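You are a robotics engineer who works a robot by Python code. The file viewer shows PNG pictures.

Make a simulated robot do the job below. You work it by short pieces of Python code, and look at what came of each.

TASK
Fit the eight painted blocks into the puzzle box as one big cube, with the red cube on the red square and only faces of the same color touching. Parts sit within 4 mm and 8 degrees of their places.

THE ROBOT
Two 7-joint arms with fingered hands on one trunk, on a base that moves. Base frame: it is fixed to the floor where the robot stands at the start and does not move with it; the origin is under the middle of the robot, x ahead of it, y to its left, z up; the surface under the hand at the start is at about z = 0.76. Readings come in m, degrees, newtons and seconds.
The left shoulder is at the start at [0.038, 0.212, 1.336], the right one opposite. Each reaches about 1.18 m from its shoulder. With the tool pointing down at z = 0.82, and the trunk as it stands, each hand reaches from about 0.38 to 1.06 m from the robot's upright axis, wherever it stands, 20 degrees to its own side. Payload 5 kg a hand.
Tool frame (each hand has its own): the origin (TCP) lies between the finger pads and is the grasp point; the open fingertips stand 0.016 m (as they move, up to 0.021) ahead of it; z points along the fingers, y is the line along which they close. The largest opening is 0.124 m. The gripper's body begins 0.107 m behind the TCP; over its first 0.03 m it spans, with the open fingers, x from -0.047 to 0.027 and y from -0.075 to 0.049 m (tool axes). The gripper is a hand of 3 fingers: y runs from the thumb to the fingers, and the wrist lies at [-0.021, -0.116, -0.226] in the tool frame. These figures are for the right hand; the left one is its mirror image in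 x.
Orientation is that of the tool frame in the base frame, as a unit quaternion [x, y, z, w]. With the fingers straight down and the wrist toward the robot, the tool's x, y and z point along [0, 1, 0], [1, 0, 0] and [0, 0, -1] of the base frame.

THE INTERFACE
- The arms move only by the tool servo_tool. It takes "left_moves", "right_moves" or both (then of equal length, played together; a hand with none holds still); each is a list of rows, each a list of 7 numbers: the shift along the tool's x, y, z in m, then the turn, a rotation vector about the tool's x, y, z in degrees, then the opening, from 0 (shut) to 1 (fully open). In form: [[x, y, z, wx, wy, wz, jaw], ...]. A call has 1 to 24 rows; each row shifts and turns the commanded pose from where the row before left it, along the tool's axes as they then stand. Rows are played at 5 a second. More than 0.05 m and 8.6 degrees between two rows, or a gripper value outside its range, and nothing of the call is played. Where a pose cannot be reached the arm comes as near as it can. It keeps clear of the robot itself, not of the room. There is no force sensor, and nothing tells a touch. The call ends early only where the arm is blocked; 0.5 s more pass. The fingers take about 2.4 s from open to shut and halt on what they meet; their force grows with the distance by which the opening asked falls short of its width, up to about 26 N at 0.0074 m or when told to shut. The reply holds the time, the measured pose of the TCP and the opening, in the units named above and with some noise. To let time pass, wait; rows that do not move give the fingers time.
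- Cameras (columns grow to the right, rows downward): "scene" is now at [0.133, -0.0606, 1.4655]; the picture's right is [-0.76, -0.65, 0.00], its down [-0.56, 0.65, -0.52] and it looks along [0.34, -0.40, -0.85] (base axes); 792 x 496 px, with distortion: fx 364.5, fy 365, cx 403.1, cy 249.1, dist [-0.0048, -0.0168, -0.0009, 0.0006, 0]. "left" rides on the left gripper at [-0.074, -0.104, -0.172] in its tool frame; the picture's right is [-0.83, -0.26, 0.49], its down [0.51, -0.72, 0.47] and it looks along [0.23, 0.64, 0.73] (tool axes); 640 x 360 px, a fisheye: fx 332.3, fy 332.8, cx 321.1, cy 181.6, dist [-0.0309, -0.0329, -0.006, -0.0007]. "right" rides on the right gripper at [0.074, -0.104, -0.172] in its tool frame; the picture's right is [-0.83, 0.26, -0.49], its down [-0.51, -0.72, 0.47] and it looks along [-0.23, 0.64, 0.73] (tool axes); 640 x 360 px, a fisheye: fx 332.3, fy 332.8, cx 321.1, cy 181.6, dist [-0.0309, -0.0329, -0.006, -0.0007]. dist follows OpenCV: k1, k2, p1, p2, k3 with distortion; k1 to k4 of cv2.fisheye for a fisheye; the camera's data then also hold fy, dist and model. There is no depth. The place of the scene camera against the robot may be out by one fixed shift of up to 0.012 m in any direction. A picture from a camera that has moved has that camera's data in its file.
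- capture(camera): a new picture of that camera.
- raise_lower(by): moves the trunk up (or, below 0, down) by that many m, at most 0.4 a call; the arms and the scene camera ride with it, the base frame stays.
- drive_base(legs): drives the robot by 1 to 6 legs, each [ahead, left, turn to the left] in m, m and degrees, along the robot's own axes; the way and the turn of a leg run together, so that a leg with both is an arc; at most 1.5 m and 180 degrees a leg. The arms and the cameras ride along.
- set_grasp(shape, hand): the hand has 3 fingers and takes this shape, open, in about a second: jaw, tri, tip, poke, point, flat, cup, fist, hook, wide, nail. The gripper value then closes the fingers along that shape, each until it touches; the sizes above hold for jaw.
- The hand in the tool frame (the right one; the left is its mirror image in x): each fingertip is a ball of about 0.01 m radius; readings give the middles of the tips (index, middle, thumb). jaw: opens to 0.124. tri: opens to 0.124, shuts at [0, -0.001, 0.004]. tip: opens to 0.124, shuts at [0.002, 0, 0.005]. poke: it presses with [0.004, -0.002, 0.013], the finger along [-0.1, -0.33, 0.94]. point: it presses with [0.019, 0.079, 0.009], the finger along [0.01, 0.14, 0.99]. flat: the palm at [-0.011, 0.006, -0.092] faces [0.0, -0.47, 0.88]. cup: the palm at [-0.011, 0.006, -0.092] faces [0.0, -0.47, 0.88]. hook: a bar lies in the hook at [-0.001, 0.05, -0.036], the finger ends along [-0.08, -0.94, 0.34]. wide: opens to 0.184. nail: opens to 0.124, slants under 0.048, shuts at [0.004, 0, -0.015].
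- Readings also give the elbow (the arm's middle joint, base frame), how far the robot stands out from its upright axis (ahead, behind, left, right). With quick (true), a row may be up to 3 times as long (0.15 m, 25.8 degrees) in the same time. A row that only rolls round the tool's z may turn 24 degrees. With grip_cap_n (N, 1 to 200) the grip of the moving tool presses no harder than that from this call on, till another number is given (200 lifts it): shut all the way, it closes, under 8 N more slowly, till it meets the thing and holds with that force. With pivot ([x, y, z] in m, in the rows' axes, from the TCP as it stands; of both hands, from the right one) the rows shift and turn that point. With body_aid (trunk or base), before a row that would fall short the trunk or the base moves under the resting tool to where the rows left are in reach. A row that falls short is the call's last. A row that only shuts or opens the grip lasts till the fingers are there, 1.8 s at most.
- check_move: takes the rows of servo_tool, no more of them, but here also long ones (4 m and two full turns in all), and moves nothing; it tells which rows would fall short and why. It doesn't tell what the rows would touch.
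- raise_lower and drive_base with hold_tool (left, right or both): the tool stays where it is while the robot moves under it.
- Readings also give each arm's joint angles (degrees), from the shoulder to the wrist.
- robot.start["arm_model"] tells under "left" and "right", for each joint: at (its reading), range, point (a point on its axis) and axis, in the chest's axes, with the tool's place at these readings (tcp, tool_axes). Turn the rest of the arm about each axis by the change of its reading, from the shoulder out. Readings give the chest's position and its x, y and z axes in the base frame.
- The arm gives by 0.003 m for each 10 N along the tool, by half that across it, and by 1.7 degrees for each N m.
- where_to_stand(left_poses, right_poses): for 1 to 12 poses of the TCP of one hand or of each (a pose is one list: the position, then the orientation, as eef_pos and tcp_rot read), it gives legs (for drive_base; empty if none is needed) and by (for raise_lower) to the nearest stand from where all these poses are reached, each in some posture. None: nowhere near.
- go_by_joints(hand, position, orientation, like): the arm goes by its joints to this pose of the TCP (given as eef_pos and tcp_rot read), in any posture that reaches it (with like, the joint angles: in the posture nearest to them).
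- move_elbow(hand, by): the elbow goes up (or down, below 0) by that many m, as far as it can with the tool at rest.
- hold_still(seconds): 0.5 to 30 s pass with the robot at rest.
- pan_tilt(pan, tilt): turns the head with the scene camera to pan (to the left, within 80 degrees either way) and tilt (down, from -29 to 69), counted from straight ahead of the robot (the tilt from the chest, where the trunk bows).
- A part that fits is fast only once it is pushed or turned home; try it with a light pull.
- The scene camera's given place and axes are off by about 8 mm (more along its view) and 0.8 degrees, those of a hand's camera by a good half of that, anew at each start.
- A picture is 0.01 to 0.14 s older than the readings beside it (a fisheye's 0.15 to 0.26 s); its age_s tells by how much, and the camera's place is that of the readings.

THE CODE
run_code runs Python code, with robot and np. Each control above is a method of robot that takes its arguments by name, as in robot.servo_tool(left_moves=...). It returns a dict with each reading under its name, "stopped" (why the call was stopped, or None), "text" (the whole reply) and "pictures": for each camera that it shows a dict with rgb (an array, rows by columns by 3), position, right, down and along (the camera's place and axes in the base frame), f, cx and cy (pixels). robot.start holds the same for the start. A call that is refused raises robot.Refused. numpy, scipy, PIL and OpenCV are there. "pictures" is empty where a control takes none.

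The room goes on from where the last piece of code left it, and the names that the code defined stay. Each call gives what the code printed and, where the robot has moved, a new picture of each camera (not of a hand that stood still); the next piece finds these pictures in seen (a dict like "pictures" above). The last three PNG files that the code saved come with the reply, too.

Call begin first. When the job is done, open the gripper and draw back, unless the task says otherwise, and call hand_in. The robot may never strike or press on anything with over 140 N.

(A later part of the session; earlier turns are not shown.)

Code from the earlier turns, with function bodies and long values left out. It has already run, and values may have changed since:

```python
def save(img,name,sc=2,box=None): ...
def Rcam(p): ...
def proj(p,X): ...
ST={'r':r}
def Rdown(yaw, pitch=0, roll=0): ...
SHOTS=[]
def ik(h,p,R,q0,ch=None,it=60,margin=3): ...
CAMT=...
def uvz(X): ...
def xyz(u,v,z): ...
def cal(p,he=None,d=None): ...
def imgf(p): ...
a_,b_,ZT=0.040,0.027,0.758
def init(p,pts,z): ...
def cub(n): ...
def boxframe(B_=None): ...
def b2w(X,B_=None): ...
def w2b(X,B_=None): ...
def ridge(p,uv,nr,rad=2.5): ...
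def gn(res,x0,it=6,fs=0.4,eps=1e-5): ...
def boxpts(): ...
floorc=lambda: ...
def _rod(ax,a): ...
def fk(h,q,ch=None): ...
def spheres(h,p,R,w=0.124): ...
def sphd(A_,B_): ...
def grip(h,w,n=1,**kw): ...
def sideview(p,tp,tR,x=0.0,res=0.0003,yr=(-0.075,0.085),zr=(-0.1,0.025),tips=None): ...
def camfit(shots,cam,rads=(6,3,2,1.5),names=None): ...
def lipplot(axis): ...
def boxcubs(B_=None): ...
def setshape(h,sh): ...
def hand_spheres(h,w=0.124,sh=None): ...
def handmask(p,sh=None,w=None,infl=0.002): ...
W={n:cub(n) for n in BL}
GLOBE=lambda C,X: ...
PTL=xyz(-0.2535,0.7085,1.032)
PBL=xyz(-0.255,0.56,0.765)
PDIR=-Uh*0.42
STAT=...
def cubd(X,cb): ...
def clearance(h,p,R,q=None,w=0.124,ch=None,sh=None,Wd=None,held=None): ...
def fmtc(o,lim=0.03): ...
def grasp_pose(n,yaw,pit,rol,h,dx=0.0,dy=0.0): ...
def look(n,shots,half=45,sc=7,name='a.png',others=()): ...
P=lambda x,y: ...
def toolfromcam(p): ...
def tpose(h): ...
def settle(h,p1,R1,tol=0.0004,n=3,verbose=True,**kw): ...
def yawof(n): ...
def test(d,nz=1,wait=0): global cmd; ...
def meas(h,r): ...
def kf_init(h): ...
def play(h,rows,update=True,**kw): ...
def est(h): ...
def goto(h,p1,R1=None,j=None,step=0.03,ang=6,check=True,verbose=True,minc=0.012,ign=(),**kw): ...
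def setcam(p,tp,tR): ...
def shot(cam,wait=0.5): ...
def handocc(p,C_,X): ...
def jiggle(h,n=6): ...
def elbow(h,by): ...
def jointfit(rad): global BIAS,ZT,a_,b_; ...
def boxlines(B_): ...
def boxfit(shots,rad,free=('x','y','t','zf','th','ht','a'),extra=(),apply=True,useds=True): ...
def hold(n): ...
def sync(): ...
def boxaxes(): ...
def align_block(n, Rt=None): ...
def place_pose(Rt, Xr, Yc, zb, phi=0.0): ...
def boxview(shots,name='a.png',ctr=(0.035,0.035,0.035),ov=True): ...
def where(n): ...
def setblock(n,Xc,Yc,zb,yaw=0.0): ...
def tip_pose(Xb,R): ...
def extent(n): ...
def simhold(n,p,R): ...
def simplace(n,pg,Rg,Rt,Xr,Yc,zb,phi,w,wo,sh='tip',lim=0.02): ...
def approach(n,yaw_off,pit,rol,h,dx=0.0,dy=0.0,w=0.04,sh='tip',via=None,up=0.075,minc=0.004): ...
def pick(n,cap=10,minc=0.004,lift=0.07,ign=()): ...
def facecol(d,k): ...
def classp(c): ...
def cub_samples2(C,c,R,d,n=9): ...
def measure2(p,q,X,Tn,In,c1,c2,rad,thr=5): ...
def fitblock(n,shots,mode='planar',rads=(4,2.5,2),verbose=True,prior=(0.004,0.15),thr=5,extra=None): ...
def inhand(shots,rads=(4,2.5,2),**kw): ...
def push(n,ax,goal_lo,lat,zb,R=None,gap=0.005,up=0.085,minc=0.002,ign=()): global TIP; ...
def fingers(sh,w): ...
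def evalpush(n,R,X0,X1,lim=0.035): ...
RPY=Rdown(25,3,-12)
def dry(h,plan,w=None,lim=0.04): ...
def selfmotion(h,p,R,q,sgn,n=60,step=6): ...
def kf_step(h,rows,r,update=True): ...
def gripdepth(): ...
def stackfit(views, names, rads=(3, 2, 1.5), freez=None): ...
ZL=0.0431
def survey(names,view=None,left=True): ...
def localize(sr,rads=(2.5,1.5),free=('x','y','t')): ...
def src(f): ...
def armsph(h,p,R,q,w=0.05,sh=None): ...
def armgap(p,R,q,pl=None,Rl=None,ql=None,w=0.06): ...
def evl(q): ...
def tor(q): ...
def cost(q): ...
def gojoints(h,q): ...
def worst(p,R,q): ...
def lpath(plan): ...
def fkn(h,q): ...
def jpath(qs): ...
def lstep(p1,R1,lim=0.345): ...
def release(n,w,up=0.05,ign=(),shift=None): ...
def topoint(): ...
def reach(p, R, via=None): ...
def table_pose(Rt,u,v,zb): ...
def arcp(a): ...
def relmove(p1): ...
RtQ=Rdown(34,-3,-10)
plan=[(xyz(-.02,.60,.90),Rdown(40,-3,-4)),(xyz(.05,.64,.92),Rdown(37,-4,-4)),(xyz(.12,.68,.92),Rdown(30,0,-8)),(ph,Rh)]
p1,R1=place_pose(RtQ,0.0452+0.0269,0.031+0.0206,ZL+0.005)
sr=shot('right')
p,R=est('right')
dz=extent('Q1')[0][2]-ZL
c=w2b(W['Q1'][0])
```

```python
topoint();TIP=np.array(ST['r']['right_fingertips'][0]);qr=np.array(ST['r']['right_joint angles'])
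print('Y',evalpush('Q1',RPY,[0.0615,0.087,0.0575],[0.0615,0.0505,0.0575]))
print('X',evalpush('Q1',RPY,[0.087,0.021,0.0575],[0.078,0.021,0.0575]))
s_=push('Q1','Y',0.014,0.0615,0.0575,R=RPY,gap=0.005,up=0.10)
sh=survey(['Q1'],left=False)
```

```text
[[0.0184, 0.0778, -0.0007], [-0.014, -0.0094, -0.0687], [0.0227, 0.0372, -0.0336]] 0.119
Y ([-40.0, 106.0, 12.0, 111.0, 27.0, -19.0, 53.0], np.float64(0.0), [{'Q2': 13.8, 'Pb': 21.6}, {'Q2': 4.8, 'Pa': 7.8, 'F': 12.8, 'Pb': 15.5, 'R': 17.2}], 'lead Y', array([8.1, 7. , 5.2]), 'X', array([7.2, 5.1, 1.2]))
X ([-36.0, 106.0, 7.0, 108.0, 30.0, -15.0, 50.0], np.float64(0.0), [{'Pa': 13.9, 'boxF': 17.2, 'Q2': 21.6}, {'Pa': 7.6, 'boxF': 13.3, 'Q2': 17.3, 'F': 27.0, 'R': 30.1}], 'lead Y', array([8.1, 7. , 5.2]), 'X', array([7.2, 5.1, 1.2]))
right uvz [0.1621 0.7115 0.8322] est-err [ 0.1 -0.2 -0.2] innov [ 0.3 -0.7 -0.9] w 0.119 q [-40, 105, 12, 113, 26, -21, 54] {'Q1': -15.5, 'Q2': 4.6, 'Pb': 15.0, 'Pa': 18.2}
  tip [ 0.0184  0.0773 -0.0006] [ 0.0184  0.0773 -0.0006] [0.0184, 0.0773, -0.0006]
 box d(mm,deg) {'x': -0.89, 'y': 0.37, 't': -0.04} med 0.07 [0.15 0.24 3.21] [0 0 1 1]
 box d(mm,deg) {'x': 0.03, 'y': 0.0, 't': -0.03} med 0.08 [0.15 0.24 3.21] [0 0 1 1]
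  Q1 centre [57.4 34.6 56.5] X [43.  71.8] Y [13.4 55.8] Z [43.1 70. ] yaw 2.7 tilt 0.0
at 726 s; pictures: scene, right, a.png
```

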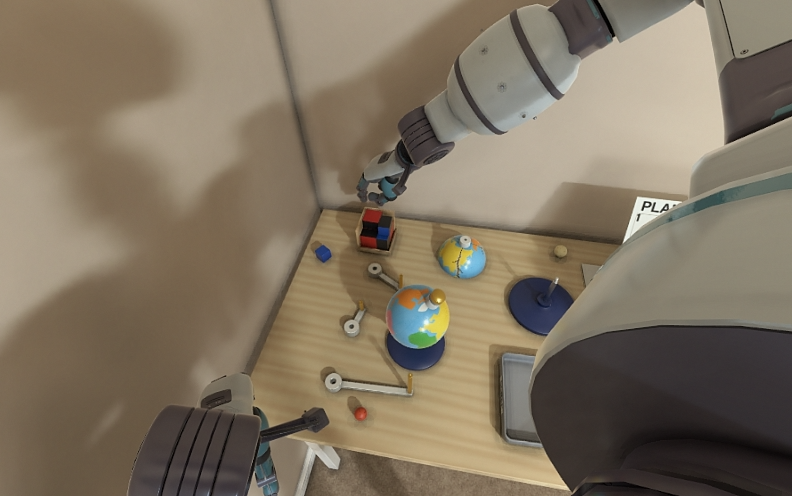

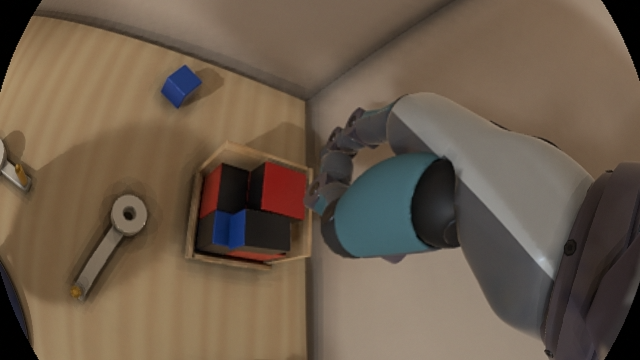

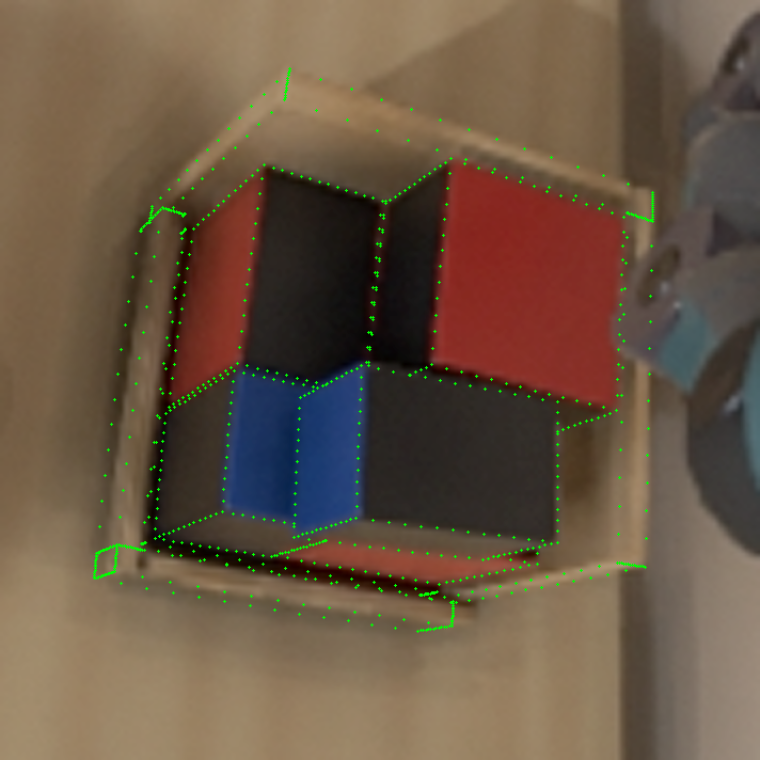

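```python
s_=push('Q1','Y',0.0006,0.0590,0.0585,R=RPY,gap=0.005,up=0.10)
c=w2b(W['Q1'][0]);setblock('Q1',0.0575,c[1],ZL,yaw=2)
s2=push('Q1','X',0.0416,0.0215,0.0585,R=RPY,gap=0.006,up=0.10)
c=w2b(W['Q1'][0]);setblock('Q1',c[0],c[1],ZL)
sh=survey(['Q1','F','Pb','Q2'],left=False)
```

```text
right uvz [0.1638 0.7239 0.8335] est-err [-0.1  0.   0.2] innov [-0.2  0.1  0.8] w 0.119 q [-40, 106, 13, 112, 28, -20, 52] {'Q1': -12.4, 'Q2': 6.0, 'Pa': 9.3, 'F': 10.6, 'Pb': 13.9, 'R': 16.0}
  tip [ 0.0184  0.0773 -0.0006] [ 0.0184  0.0773 -0.0006] [0.0184, 0.0773, -0.0006]
right uvz [0.1439 0.7531 0.8335] est-err [-0.1  0.   0.1] innov [-0.7  0.1  0.7] w 0.119 q [-36, 105, 8, 108, 33, -16, 46] {'Q1': -2.5, 'Pa': 8.4, 'boxF': 13.7, 'Q2': 17.4}
  tip [ 0.0184  0.0773 -0.0006] [ 0.0184  0.0773 -0.0006] [0.0187, 0.0766, 0.0004]
 box d(mm,deg) {'x': 0.32, 'y': -0.42, 't': -0.02} med 0.21 [0.18 0.26 3.39] [0 0 1 1]
 box d(mm,deg) {'x': 0.08, 'y': -0.04, 't': 0.01} med 0.09 [0.15 0.24 3.21] [0 0 1 1]
  Q1 centre [55.  22.8 56.5] X [41.2 68.8] Y [ 1.9 43.6] Z [43.1 70. ] yaw 0.9 tilt 0.0
  F centre [20.5 21.1 56.6] X [-0.2 41.3] Y [ 0.4 41.9] Z [43.1 70. ] yaw -0.5 tilt 0.0
  Pb centre [20.6 55.7 22.5] X [ 0.  41.3] Y [42.2 69.2] Z [ 1.9 43.1] yaw 0.1 tilt 0.0
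  Q2 centre [56.  56.6 22.5] X [42.2 69.8] Y [42.8 70.3] Z [ 1.9 43.1] yaw 1.4 tilt 0.0
at 749 s; pictures: scene, right, a.png
```

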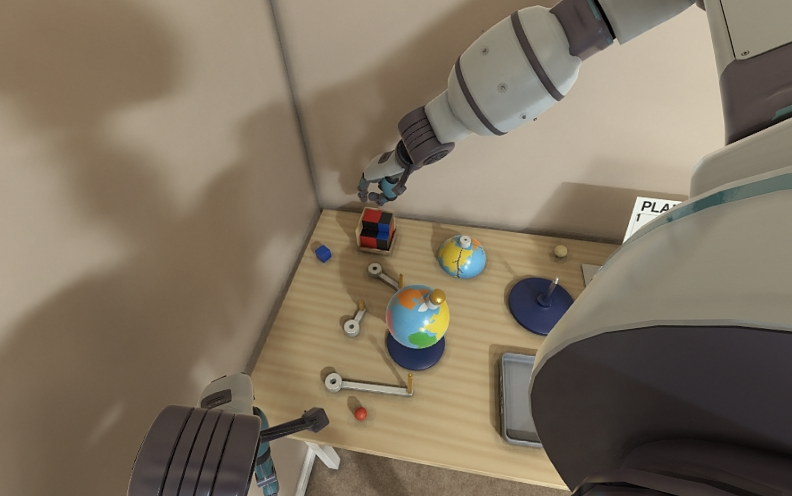

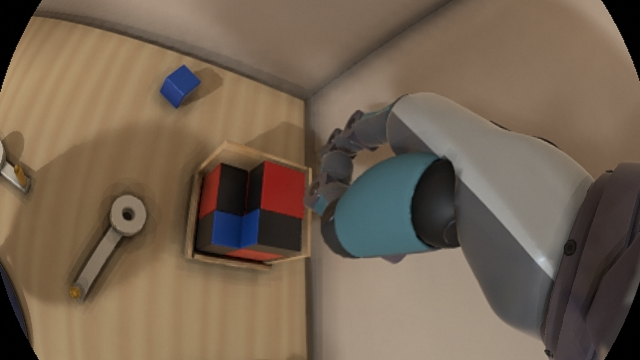

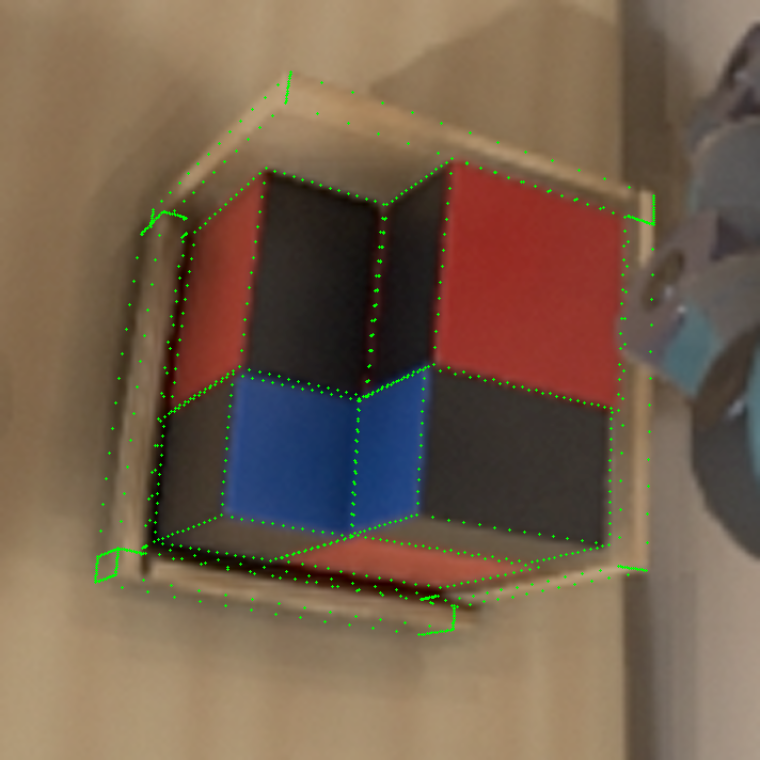

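```python
s_=push('Q1','Y',-0.0003,0.0565,0.0585,R=RPY,gap=0.005,up=0.10)
sh=survey(['Q1','F','Pb','Q2'],left=False)
```

```text
right uvz [0.166  0.7256 0.8341] est-err [ 0.1  0.2 -0. ] innov [ 0.5  0.9 -0.1] w 0.0001 q [-41, 106, 14, 111, 29, -20, 51] {'Q1': -1.5, 'Q2': 6.5, 'F': 8.9, 'Pa': 9.2, 'Pb': 12.8, 'R': 14.6}
  tip [0.0188 0.0779 0.    ] [0.0188 0.0779 0.    ] [0.0188, 0.0779, 0.0]
 box d(mm,deg) {'x': 0.11, 'y': -0.55, 't': -0.07} med 0.13 [0.2  0.29 3.62] [0 0 1 1]
 box d(mm,deg) {'x': 0.35, 'y': 0.12, 't': 0.0} med 0.10 [0.15 0.24 3.19] [0 0 1 1]
  Q1 centre [55.3 21.2 56.5] X [41.4 69.1] Y [ 0.3 42. ] Z [43.1 70. ] yaw 1.1 tilt 0.0
  F centre [20.6 21.1 56.6] X [-0.1 41.3] Y [ 0.3 41.8] Z [43.1 70. ] yaw -0.4 tilt 0.0
  Pb centre [20.8 55.7 22.5] X [ 0.2 41.4] Y [42.2 69.2] Z [ 1.9 43.1] yaw 0.1 tilt 0.0
  Q2 centre [56.  55.9 22.5] X [42.2 69.8] Y [42.  69.7] Z [ 1.9 43.1] yaw 1.6 tilt 0.0
at 762 s; pictures: scene, a.png
```

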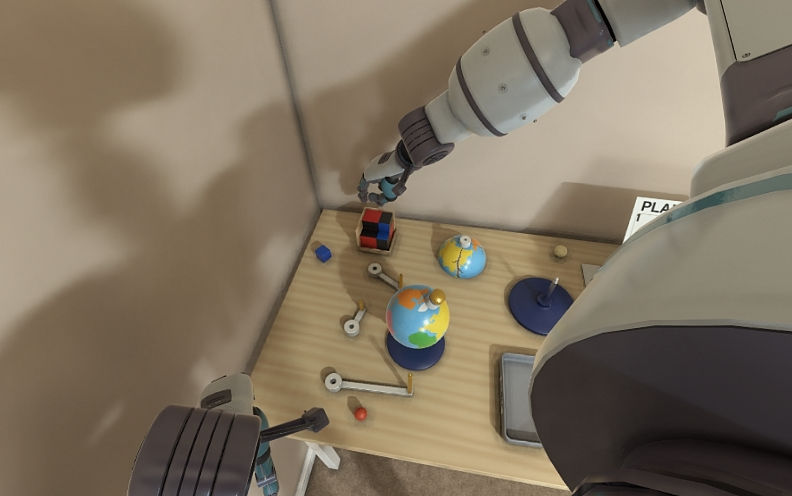

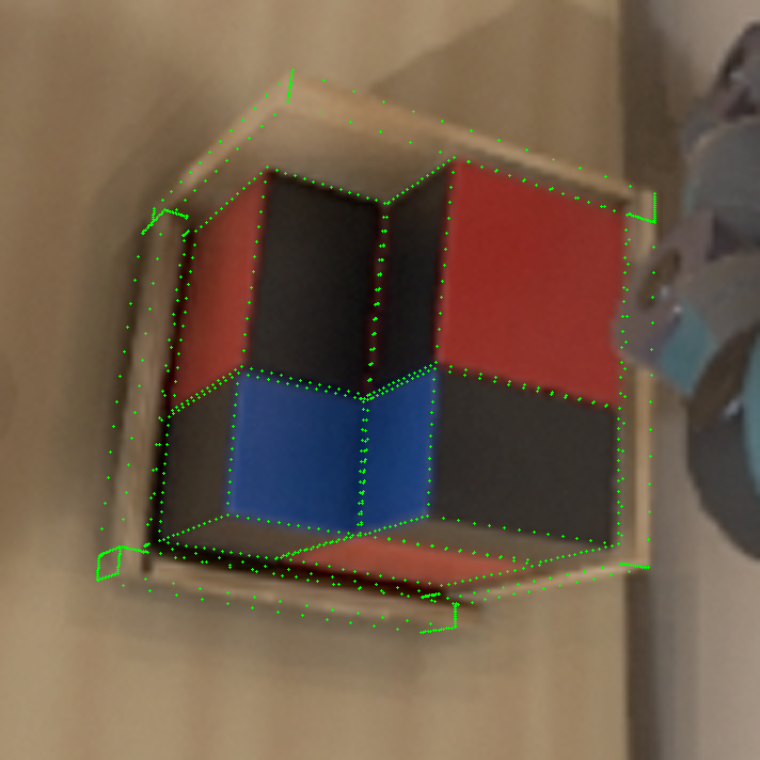

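```python
print({k:(uvz(v[0]),np.round(v[2],3),np.round(np.degrees(np.arctan2(v[1][1,0],v[1][0,0])),1)) for k,v in STAT.items()});print(uvz(PTL),uvz(PBL),uvz(PBL+PDIR))
c=W['Q3'][0];cand=[]
for p in SHOTS:
    q=cal(p);v=Rcam(q).T@(c-q['position']) if False else np.array([q['right'],q['down'],q['along']])@(c-q['position'])
    if v[2]<=0: continue
    uv=proj(q,c)[0];H,Wd_=p['rgb'].shape[:2]
    if 20<uv[0]<Wd_-20 and 10<uv[1]<H-10: cand.append((p['id'],p['cam'],np.round(uv).tolist(),round(float(np.linalg.norm(v)),2)))
print([x for x in cand if x[1]!='scene' or x[2][0]<600])
```

```text
{'tray': (array([-0.14 ,  0.397,  0.773]), array([0.165, 0.17 , 0.028]), np.float64(35.0)), 'pbase': (array([-0.146,  0.609,  0.766]), array([0.13 , 0.13 , 0.014]), np.float64(35.0)), 'card2': (array([-0.56 ,  0.375,  0.9  ]), array([0.42, 0.19, 0.28]), np.float64(35.0))}
[-0.2535  0.7085  1.032 ] [-0.255  0.56   0.765] [-0.675  0.56   0.765]
[(2, 'right', [188.0, 255.0], 0.59), (3, 'right', [185.0, 268.0], 0.58)]
at 762 s; pictures: none, as the robot has not moved
```

```python
save(SHOTS[2]['rgb'],'a.png',2);save(SHOTS[3]['rgb'],'b.png',2)
save(robot.start['pictures']['scene']['rgb'],'c.png',2)
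W3={k:v for k,v in W.items() if k!='Q3'}
seeds=[[36,113,-75,127,19,7,42],[80,105,-122,132,2,-7,36],[100,100,-140,130,60,-60,100],[0,60,-20,130,30,-70,120],[-20,20,10,130,0,-80,100],[20,20,-30,135,-20,-100,60]]
for off in(-180,-90,0,90):
  for pit in(-15,0,15):
    for rol in(-25,-12,0,12,25):
        pg,Rg=grasp_pose('Q3',yawof('Q3')+off,pit,rol,ZT+0.018);w=0.056 if off%180==0 else 0.042
        o=clearance('right',pg,Rg,None,w,sh='tip',Wd=W3);tb=o.pop('table')
        if min(o.values())<0.008 or tb<0.002: continue
        L_=[]
        for s in seeds:
            q,e=ik('right',pg,Rg,s,margin=1.5)
            if e<0.002:
                o2=clearance('right',pg,Rg,q,w,sh='tip',Wd=W3);o2.pop('table');L_.append((np.round(q).astype(int).tolist(),int(min(o2.values())*1e3)))
        print(off,pit,rol,fmtc(o),L_[:3])
```

```text
-180 0 -25 {'poster': 8.8, 'tray': 26.2} [([84, 102, -145, 137, 3, -85, 127], 8), ([84, 102, -145, 137, 3, -85, 127], 8), ([84, 102, -146, 137, 3, -85, 126], 8)]
-180 0 -12 {'poster': 10.1} [([81, 110, -145, 136, -9, -71, 133], 10), ([82, 111, -146, 136, -9, -71, 132], 10), ([-38, 106, -44, 136, -8, -77, 167], 10)]
0 0 25 {'poster': 11.2, 'tray': 15.5} [([-40, 116, -29, 113, -42, 38, 48], 11), ([-39, 116, -29, 113, -44, 39, 49], 11), ([97, 103, -135, 113, 100, -74, -110], 11)]
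90 0 -25 {'tray': 24.2} [([11, 102, -64, 119, -93, 64, -17], 24), ([37, 101, -85, 119, -96, 69, -18], 24), ([103, 108, -139, 119, 76, -87, 159], 24)]
90 0 -12 {'tray': 23.6} [([-10, 106, -49, 126, -107, 55, 6], 23), ([14, 103, -69, 126, -109, 62, 3], 23), ([109, 114, -144, 126, 61, -90, 170], 23)]
90 0 0 {'tray': 21.2, 'card2': 24.7} [([-40, 117, -31, 131, -124, 46, 38], 21), ([-19, 106, -44, 131, -124, 58, 28], 21), ([-55, 51, 28, 131, 41, -102, 170], -3)]
90 0 12 {'tray': 17.6, 'card2': 25.6} [([-60, 128, -22, 134, -142, 48, 73], 17), ([-61, 130, -22, 134, -143, 46, 75], 17), ([-50, 41, 24, 134, 21, -106, 170], -26)]
90 0 25 {'tray': 12.7, 'pin4': 14.8, 'card2': 21.3} [([-64, 115, -11, 135, -145, 72, 75], 12), ([-64, 115, -11, 135, -145, 72, 75], 12), ([-46, 31, 19, 135, 0, -105, 170], -42)]
at 762 s; pictures: a.png, b.png, c.png
```

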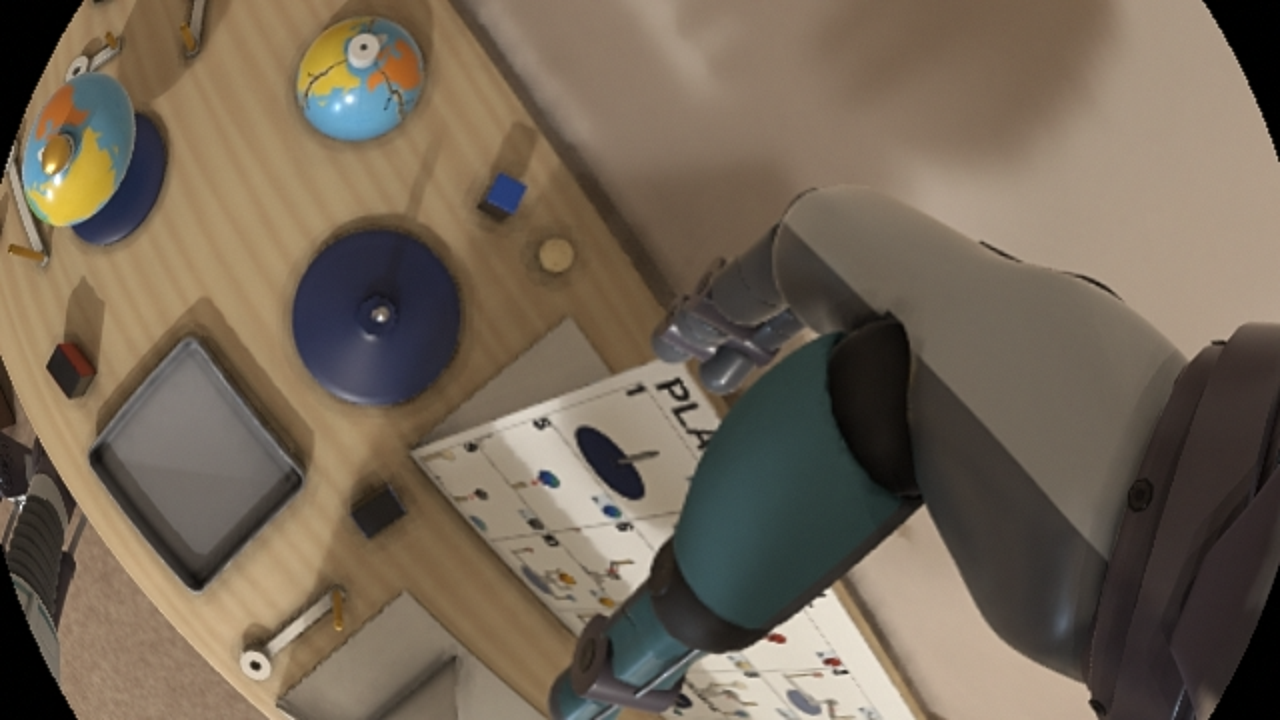

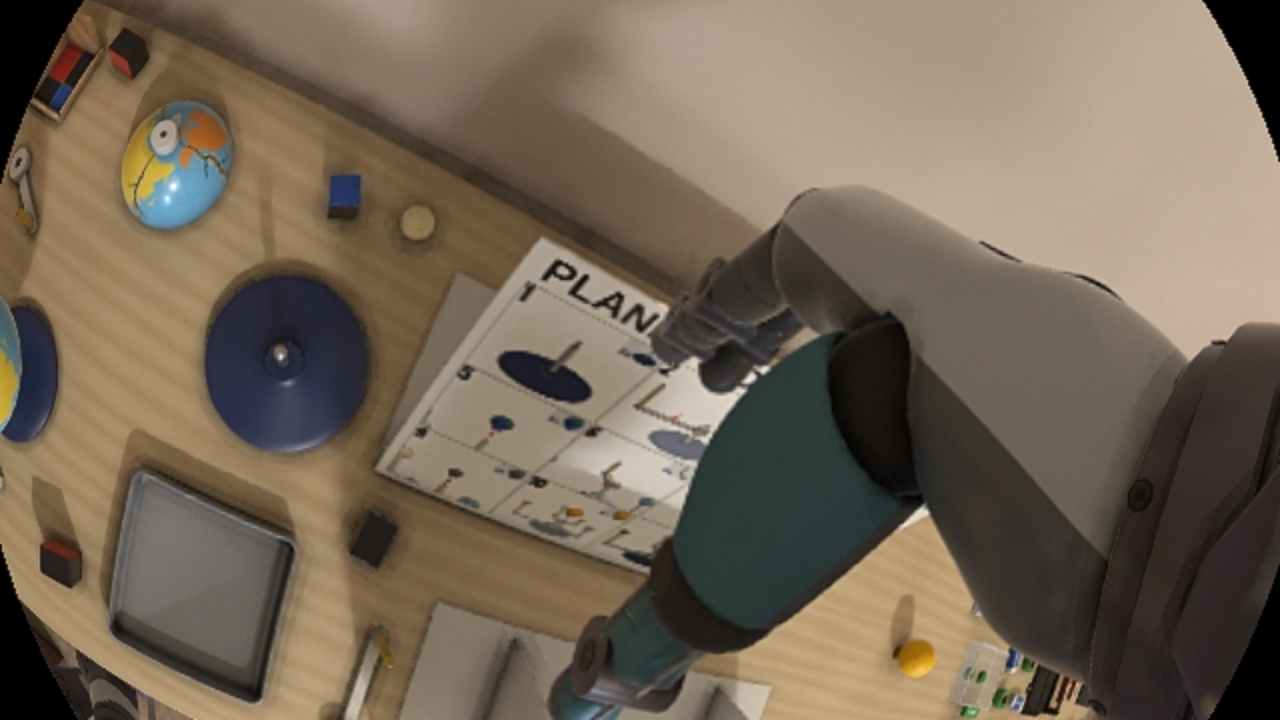

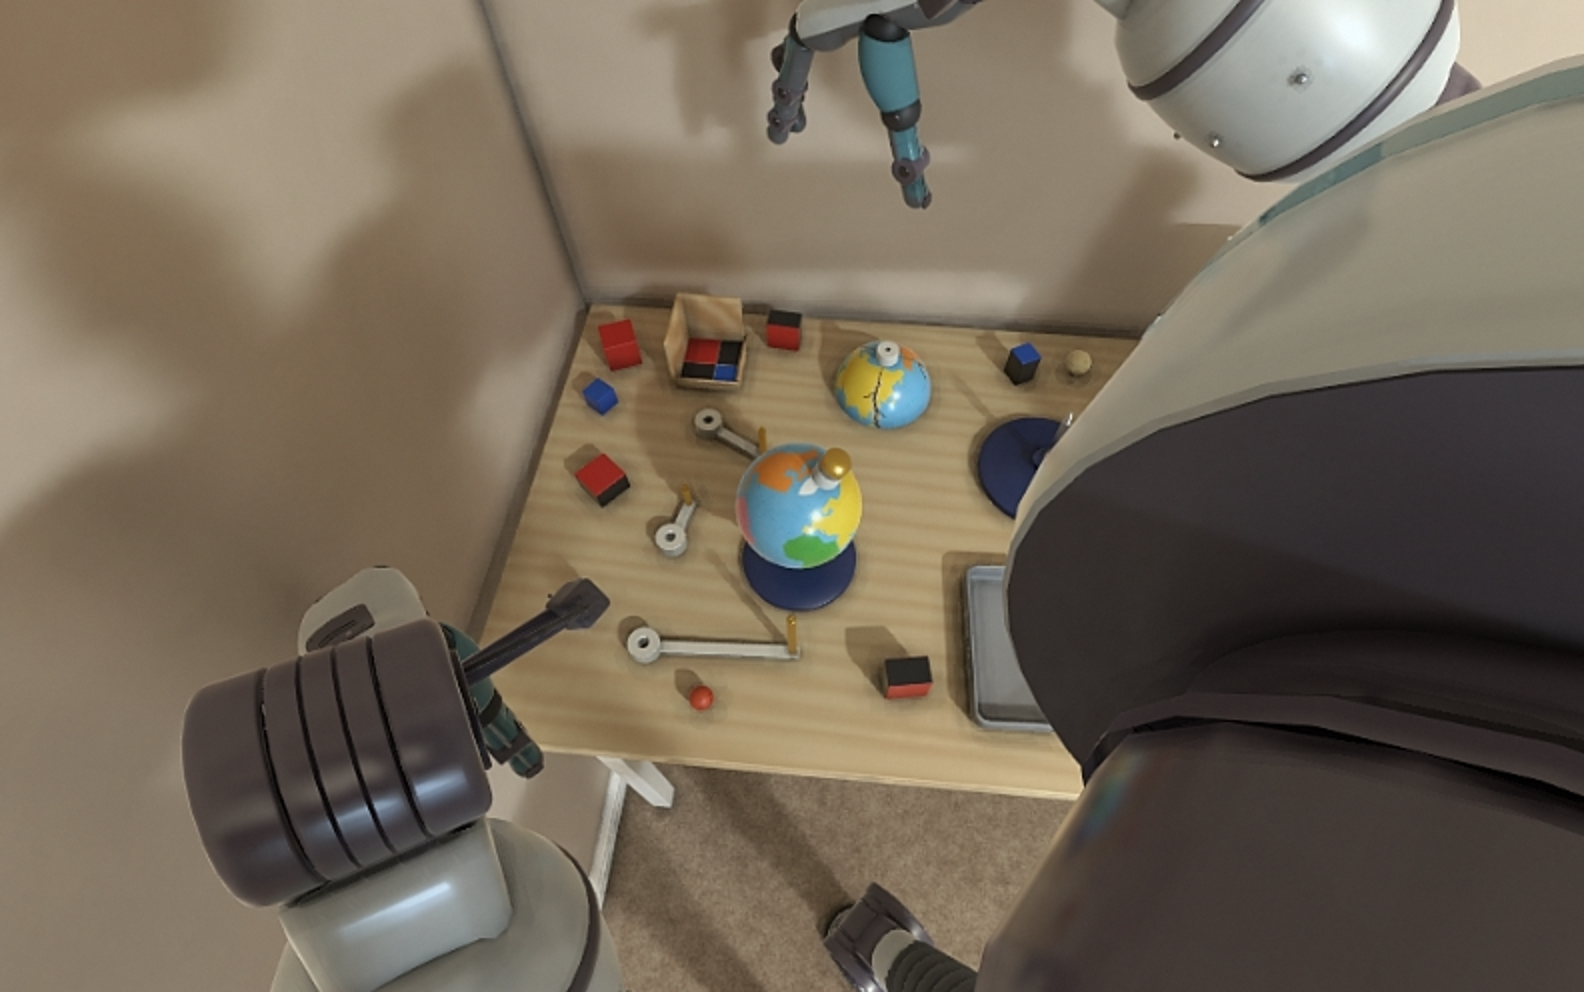

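```python
goto('right',xyz(.2,.72,.92),Rdown(33,0,-10),step=0.02,ang=4,verbose=False)
setshape('right','tip');grip('right',0.054,2)
qr=np.array(ST['r']['right_joint angles'])
for pit,rol in((-5,-12),(-7,-10),(-3,-12)):
    pg,Rg=grasp_pose('Q3',yawof('Q3')-180,pit,rol,ZT+0.018)
    plan=[(xyz(.1,.66,.93),Rdown(25,0,-8)),(xyz(-.03,.57,.94),Rdown(0,0,-8)),(xyz(-.16,.50,.93),Rdown(-35,-3,-10)),(pg+xyz(0.0,-0.01,0)+[0,0,0.12],Rg),(pg+[0,0,.05],Rg),(pg,Rg)]
    print(pit,rol);dry('right',plan,lim=0.05)
    for X0 in(0.033,0.036): simplace('Q3',pg,Rg,Rdown(34,pit,rol),X0+0.0412,0.0447+0.01345,ZL,0,0.0412,0.048,lim=0.02)
```

```text
-5 -12
   [0.1  0.66 0.93] [ 16. 108. -41. 127.  32. -16.  50.] 0.0 {}
   [-0.03  0.57  0.94] [ 42. 117. -79. 141.  -2. -28.  92.] 0.0268 {}
   [-0.16  0.5   0.93] [  45.  120. -108.  141.  -32.  -46.  137.] 0.0904 {}
   [-0.2726  0.4954  0.9014] [  64.  122. -129.  141.  -16.  -62.  136.] 0.0885 {'card2': 49.5}
   [-0.2726  0.5054  0.8314] [  82.  118. -144.  141.  -14.  -74.  129.] 0.0562 {'Q3': 32.1, 'card2': 36.6, 'poster': 38.3, 'pin4': 45.3}
   [-0.2726  0.5054  0.7814] [  74.  103. -144.  137.  -14.  -80.  143.] 0.0031 {'Q3': 5.7, 'table': 6.0, 'poster': 14.0, 'card2': 21.9, 'tray': 30.8, 'crank4': 38.0, 'pin4': 43.3}
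right hand would fall short: row 2, 3, 4, 5, 6 (row 2: joint 4 at its end (1 is at the shoulder); short by 0.011 m and 2.0 degrees; another posture of the arm reaches the last pose; with body_aid the robot looks for a place from which the rows are in reach)
    place [-63. 106.  38. 108.  21. -14.  52.] 0.0 {'Q2': -0.0, 'Pb': -0.0, 'R': 2.7, 'Q1': 2.9, 'F': 2.9, 'Pa': 3.2, 'boxL': 5.7} | open {'boxL': 4.3, 'F': 8.1, 'Pb': 11.2}
    place [-62. 106.  38. 108.  21. -14.  51.] 0.0 {'Q2': -0.0, 'Pb': -0.0, 'R': 2.7, 'F': 2.9, 'Q1': 2.9, 'Pa': 3.2, 'boxL': 8.2} | open {'boxL': 6.8, 'F': 8.1, 'Pb': 11.2}
-7 -10
   [0.1  0.66 0.93] [ 16. 108. -41. 127.  32. -16.  50.] 0.0 {}
   [-0.03  0.57  0.94] [ 42. 117. -79. 141.  -2. -28.  92.] 0.0268 {}
   [-0.16  0.5   0.93] [  45.  120. -108.  141.  -32.  -46.  137.] 0.0904 {}
   [-0.2727  0.4953  0.9014] [  67.  123. -133.  141.  -23.  -64.  139.] 0.0882 {'card2': 41.0}
   [-0.2727  0.5053  0.8314] [  79.  115. -144.  141.  -18.  -76.  135.] 0.054 {'Q3': 30.9, 'card2': 32.2, 'poster': 39.2, 'pin4': 44.2, 'tray': 49.7}
   [-0.2727  0.5053  0.7814] [  72.  102. -144.  136.  -17.  -81.  148.] 0.0011 {'table': 4.8, 'Q3': 5.7, 'poster': 14.9, 'card2': 17.0, 'tray': 31.2, 'crank4': 37.5, 'pin4': 41.8}
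right hand would fall short: row 2, 3, 4, 5, 6 (row 2: joint 4 at its end (1 is at the shoulder); short by 0.011 m and 2.0 degrees; another posture of the arm reaches the last pose; with body_aid the robot looks for a place from which the rows are in reach)
    place [-63. 105.  38. 107.  19. -11.  55.] 0.0001 {'Q2': -0.0, 'Pb': -0.0, 'R': 2.7, 'Q1': 2.9, 'F': 2.9, 'Pa': 3.2, 'boxL': 7.3} | open {'boxL': 5.5, 'F': 8.1}
    place [-63. 105.  38. 107.  19. -11.  54.] 0.0001 {'Q2': -0.0, 'Pb': -0.0, 'R': 2.7, 'F': 2.9, 'Q1': 2.9, 'Pa': 3.2, 'boxL': 9.7} | open {'F': 8.1, 'boxL': 8.2}
-3 -12
   [0.1  0.66 0.93] [ 16. 108. -41. 127.  32. -16.  50.] 0.0 {}
   [-0.03  0.57  0.94] [ 42. 117. -79. 141.  -2. -28.  92.] 0.0268 {}
   [-0.16  0.5   0.93] [  45.  120. -108.  141.  -32.  -46.  137.] 0.0904 {}
   [-0.2726  0.4956  0.9014] [  59.  122. -124.  141.  -13.  -59.  136.] 0.0882 {}
   [-0.2726  0.5056  0.8314] [  78.  117. -140.  141.  -11.  -72.  129.] 0.0546 {'Q3': 33.3, 'poster': 37.0, 'card2': 43.0, 'pin4': 45.7}
   [-0.2726  0.5056  0.7814] [  77.  106. -144.  137.  -12.  -76.  140.] 0.0027 {'Q3': 5.8, 'table': 7.3, 'poster': 12.6, 'card2': 21.4, 'tray': 31.4, 'crank4': 38.2, 'pin4': 43.7}
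right hand would fall short: row 2, 3, 4, 5, 6 (row 2: joint 4 at its end (1 is at the shoulder); short by 0.011 m and 2.0 degrees; another posture of the arm reaches the last pose; with body_aid the robot looks for a place from which the rows are in reach)
    place [-60. 108.  35. 108.  25. -15.  49.] 0.0 {'Q2': -0.0, 'Pb': -0.0, 'R': 2.7, 'Q1': 2.9, 'F': 2.9, 'Pa': 3.2, 'boxL': 4.3} | open {'boxL': 3.0, 'F': 8.1, 'Pb': 10.0}
    place [-59. 108.  34. 108.  25. -15.  49.] 0.0 {'Q2': -0.0, 'Pb': -0.0, 'R': 2.7, 'F': 2.9, 'Q1': 2.9, 'Pa': 3.2, 'boxL': 6.9} | open {'boxL': 5.5, 'F': 8.1, 'Pb': 10.0}
at 767 s; pictures: scene, right
```

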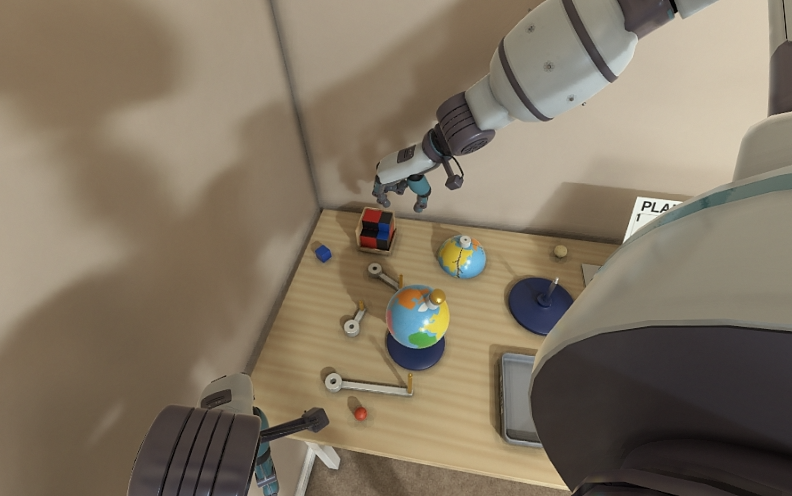

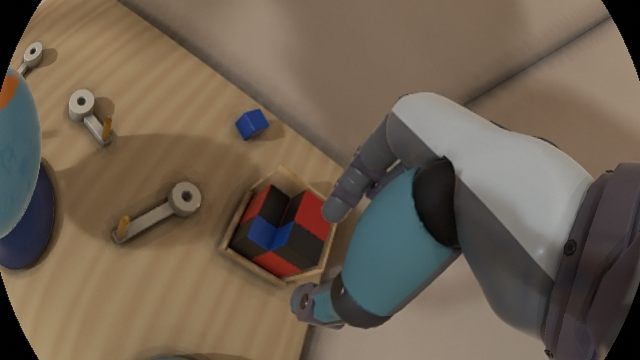

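```python
sh_=fk('right',qr)[2][1]
def wd(q4):
    q=qr.copy();q[3]=q4;pts=fk('right',q)[2];return np.linalg.norm(pts[5]-pts[1])
print({a:round(wd(a),4) for a in(135,138,141,144)})
pp,RR,pts,_=fk('right',qr);WR=RR.T@(pts[5]-pp);print(WR)
pg,Rg=grasp_pose('Q3',yawof('Q3')-180,-4,-12,ZT+0.018);HQ=simhold('Q3',pg,Rg)
def evp(x):
    u,v,z,yw,pi,ro=x;R=Rdown(yw,pi,ro);p=xyz(u,v,z)
    o=clearance('right',p,R,None,0.054,sh='tip',held=HQ);return o,np.linalg.norm(p+R@WR-sh_),p,R
x0=np.r_[uvz(pg),yawof('Q3')-180,-4,-12];print(x0,evp(x0)[1])
for dz in(0.02,0.03,0.04,0.05): o,dd,_,_=evp(x0+[0,0,dz,0,0,0]);print(dz,round(dd,4),fmtc(o,0.04))
rng=np.random.default_rng(1);way=[x0+[0,0,0.03,0,0,0]];xe=np.array([-0.02,0.54,0.87,30,-3,-8])
for t in(0.15,0.33,0.52,0.75):
    xr=way[0]+(xe-way[0])*t;x=xr.copy()
    def cost(x):
        o,dd,_,_=evp(x);return -min(min(o.values()),0.035)+2*max(0,wd(139)-dd)+0.03*np.linalg.norm((x-xr)*[3,1,1,0.002,0.004,0.004])
    c=cost(x)
    for i in range(250):
        x2=x+rng.normal(size=6)*[0.002,0.004,0.004,3,1.5,1.5]*rng.choice([0.3,1,2]);c2=cost(x2)
        if c2<c:x,c=x2,c2
    o,dd,_,_=evp(x);print(np.round(x,3),round(dd,4),fmtc(o,0.045));way.append(x)
way.append(xe)
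planQ=[evp(x)[2:] for x in way[::-1]]
dry('right',[(xyz(.1,.66,.93),Rdown(30,0,-8)),(xyz(0,.59,.90),Rdown(30,-3,-6))]+planQ+[(pg,Rg)],lim=0.04)
```

```text
{135: np.float64(0.4198), 138: np.float64(0.3982), 141: np.float64(0.3764), 144: np.float64(0.3543)}
[-0.0213 -0.1159 -0.2255]
[ -0.2726   0.5055   0.7814 -61.5727  -4.     -12.    ] 0.4086103314619105
0.02 0.3923 {'table': 20.0, 'poster': 22.8, 'tray': 35.6}
0.03 0.3842 {'poster': 27.7, 'table': 30.0, 'tray': 35.6}
0.04 0.3763 {'poster': 32.5, 'tray': 37.7}
0.05 0.3685 {'poster': 37.4}
[ -0.244   0.52    0.821 -30.138 -11.267 -24.609] 0.3912 {'poster': 29.8, 'tray': 29.9, 'pbase': 31.9, 'card2': 33.5, 'table': 34.8}
[ -0.186   0.53    0.828 -22.019  -6.103 -10.248] 0.392 {'tray': 28.9, 'post': 29.2, 'card2': 29.5, 'pbase': 33.6}
[ -0.141   0.529   0.84  -10.094  -3.846  -5.361] 0.3935 {'post': 37.0, 'tray': 39.1, 'card2': 43.2, 'pbase': 43.5}
[-0.083  0.533  0.852  8.702 -3.887 -8.433] 0.3916 {}
   [0.1  0.66 0.93] [ 13. 110. -38. 126.  35. -11.  44.] 0.0 {}
   [-0.    0.59  0.9 ] [ 53. 111. -87. 132.  11.  -7.  54.] 0.0 {}
   [-0.02  0.54  0.87] [  71.  112. -109.  137.   -2.  -13.   56.] 0.0 {}
   [-0.0833  0.5335  0.8525] [  91.  122. -132.  139.  -12.  -24.   68.] 0.0 {}
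   [-0.141   0.5285  0.8399] [  98.  131. -140.  139.  -12.  -29.   75.] 0.0 {'card2': 36.6, 'post': 37.0}
   [-0.186   0.5297  0.8284] [  91.  126. -144.  139.  -31.  -45.  101.] 0.0002 {'card2': 22.3, 'post': 29.1, 'tray': 29.1}
   [-0.2442  0.5199  0.8209] [  70.  103. -144.  139.  -35.  -85.  121.] 0.0 {'Q3': 14.9, 'card2': 21.6, 'tray': 23.7, 'post': 32.4, 'poster': 33.4}
   [-0.2726  0.5055  0.8114] [  75.  111. -141.  140.  -13.  -76.  136.] 0.0 {'Q3': 13.2, 'card2': 24.1, 'poster': 26.0, 'tray': 35.4, 'table': 36.7}
   [-0.2726  0.5055  0.7814] [  75.  105. -144.  137.  -13.  -78.  141.] 0.0001 {'Q3': 5.8, 'table': 6.7, 'poster': 13.3, 'card2': 21.6, 'tray': 31.1, 'crank4': 38.1}
every row is in reach
at 767 s; pictures: scene
```

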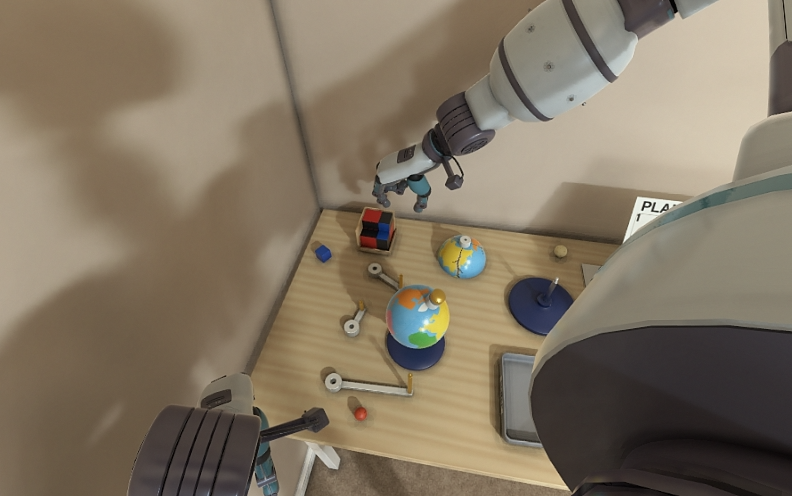

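```python
def sees(X):
    out=[]
    for p in SHOTS:
        q=cal(p);v=np.array([q['right'],q['down'],q['along']])@(X-q['position'])
        if v[2]<=0.05*np.linalg.norm(v): continue
        uv=proj(q,X)[0];H,Wd_=p['rgb'].shape[:2]
        if p['cam']!='scene' and 5<uv[0]<Wd_-5 and 5<uv[1]<H-5: out.append((p['id'],p['cam'],np.round(uv).tolist(),round(float(np.linalg.norm(v)),2)))
    return out
for X in(xyz(-.36,.42,1.0),xyz(-.36,.3,.8),xyz(-.5,.4,.9)): print(uvz(X),sees(X))
print([(p['id'],p['r']['head pan, tilt']) for p in SHOTS if p['cam']=='scene' and 'r' in p and abs(p['r']['head pan, tilt'][0]+45)>3])
for i_ in(2,3): print(uvz(SHOTS[i_]['position']))
```

```text
[-0.36  0.42  1.  ] []
[-0.36  0.3   0.8 ] [(17, 'right', [8.0, 348.0], 0.7), (19, 'right', [8.0, 348.0], 0.7), (21, 'right', [8.0, 348.0], 0.7), (23, 'right', [8.0, 348.0], 0.7), (25, 'right', [8.0, 348.0], 0.7), (27, 'right', [8.0, 348.0], 0.7), (29, 'right', [8.0, 348.0], 0.7), (31, 'right', [8.0, 348.0], 0.7), (33, 'right', [8.0, 348.0], 0.7), (35, 'right', [8.0, 348.0], 0.7), (37, 'right', [8.0, 348.0], 0.7), (39, 'right', [8.0, 348.0], 0.7), (41, 'right', [8.0, 348.0], 0.7), (43, 'right', [8.0, 348.0], 0.7), (45, 'right', [8.0, 348.0], 0.7), (47, 'right', [8.0, 348.0], 0.7), (49, 'right', [8.0, 348.0], 0.7)]
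[-0.5  0.4  0.9] []
[]
[-0.1412  0.5826  1.333 ]
[-0.1885  0.5788  1.3346]
at 767 s; pictures: none, as the robot has not moved
```

```python
planL=[(xyz(.1,.66,.95),Rdown(45,0,-8)),(xyz(.0,.58,.99),Rdown(95,0,-10)),(xyz(-.04,.55,1.02),Rdown(140,-8,-12)),(xyz(-.07,.53,1.04),Rdown(175,-18,-12))]
dry('right',planL,lim=0.09)
t,Rc=CAMT['right'];p,R=planL[-1]
for X in(xyz(-.35,.45,1.03),xyz(-.35,.3,.77),W['Q3'][0],xyz(-.7,.45,1.03),PBL):
    v=(R@Rc).T@(X-p-R@t);print(uvz(X),np.round(np.degrees([np.arctan2(v[0],v[2]),np.arctan2(v[1],v[2])])))
```

```text
[0.1  0.66 0.95] [ -0. 120. -32. 123.  39.   6.  35.] 0.0 {'Q1': 75.0, 'wallB': 75.1, 'F': 82.4}
   [-0.    0.58  0.99] [ -1. 134. -43. 125.  13.  38.  16.] 0.0 {'knob': 88.4}
   [-0.04  0.55  1.02] [ -8. 138. -36. 121. -10.  61.   0.] 0.0 {'wallB': 70.2}
   [-0.07  0.53  1.04] [-16. 144. -25. 123. -29.  72.  -7.] 0.0 {'wallB': 71.0}
every row is in reach
[-0.35  0.45  1.03] [-11. -24.]
[-0.35  0.3   0.77] [-15.  -1.]
[-0.2735  0.5057  0.773 ] [-31.   4.]
[-0.7   0.45  1.03] [-23. -42.]
[-0.255  0.56   0.765] [-37.   7.]
at 767 s; pictures: scene
```

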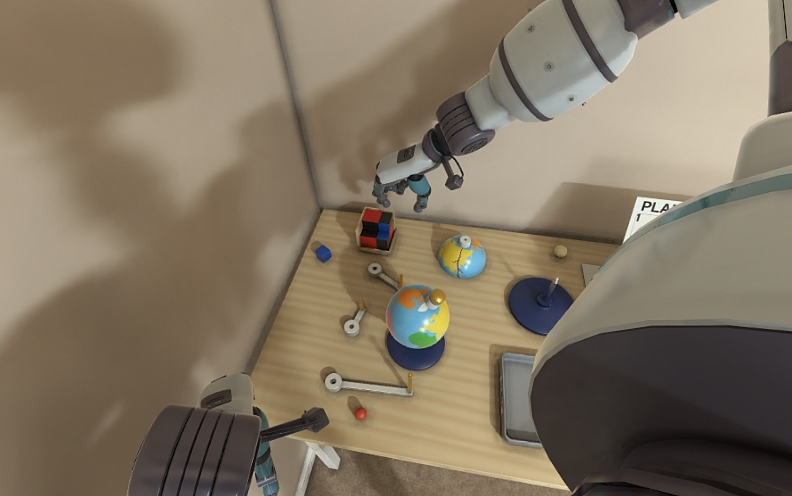

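```python
sv=[]
for i_,(p_,R_) in enumerate(planL):
    goto('right',p_,R_,step=0.025,ang=5,minc=0.03);e=uvz(ST['r']['right_elbow']);print('    elbow',e);assert e[1]<0.72
    if i_>=2: sv.append(shot('right'))
save(sv[0]['rgb'],'a.png',2);save(sv[1]['rgb'],'b.png',2)
```

```text
right uvz [0.1006 0.6601 0.9499] est-err [ 0.6  0.3 -0.1] innov [ 1.3  0.6 -0.2] w 0.0537 q [-1, 121, -31, 122, 39, 7, 35] {}
    elbow [-0.2502  0.5994  1.5432]
right uvz [-0.0003  0.5802  0.99  ] est-err [-0.1 -0.3 -0. ] innov [-0.2 -0.6 -0. ] w 0.0537 q [-1, 134, -43, 125, 13, 38, 17] {}
    elbow [-0.2016  0.5592  1.6252]
right uvz [-0.0394  0.5497  1.0198] est-err [ 0.3  0.6 -0.2] innov [ 0.5  1.1 -0.4] w 0.0537 q [-4, 134, -35, 121, -16, 62, 7] {}
    elbow [-0.1852  0.569   1.6198]
right uvz [-0.0704  0.5303  1.0396] est-err [-0.2 -0.5 -0.4] innov [-0.3 -1.  -0.8] w 0.0537 q [-10, 133, -22, 123, -38, 78, 4] {}
    elbow [-0.1562  0.5856  1.605 ]
at 776 s; pictures: scene, right, a.png, b.png
```

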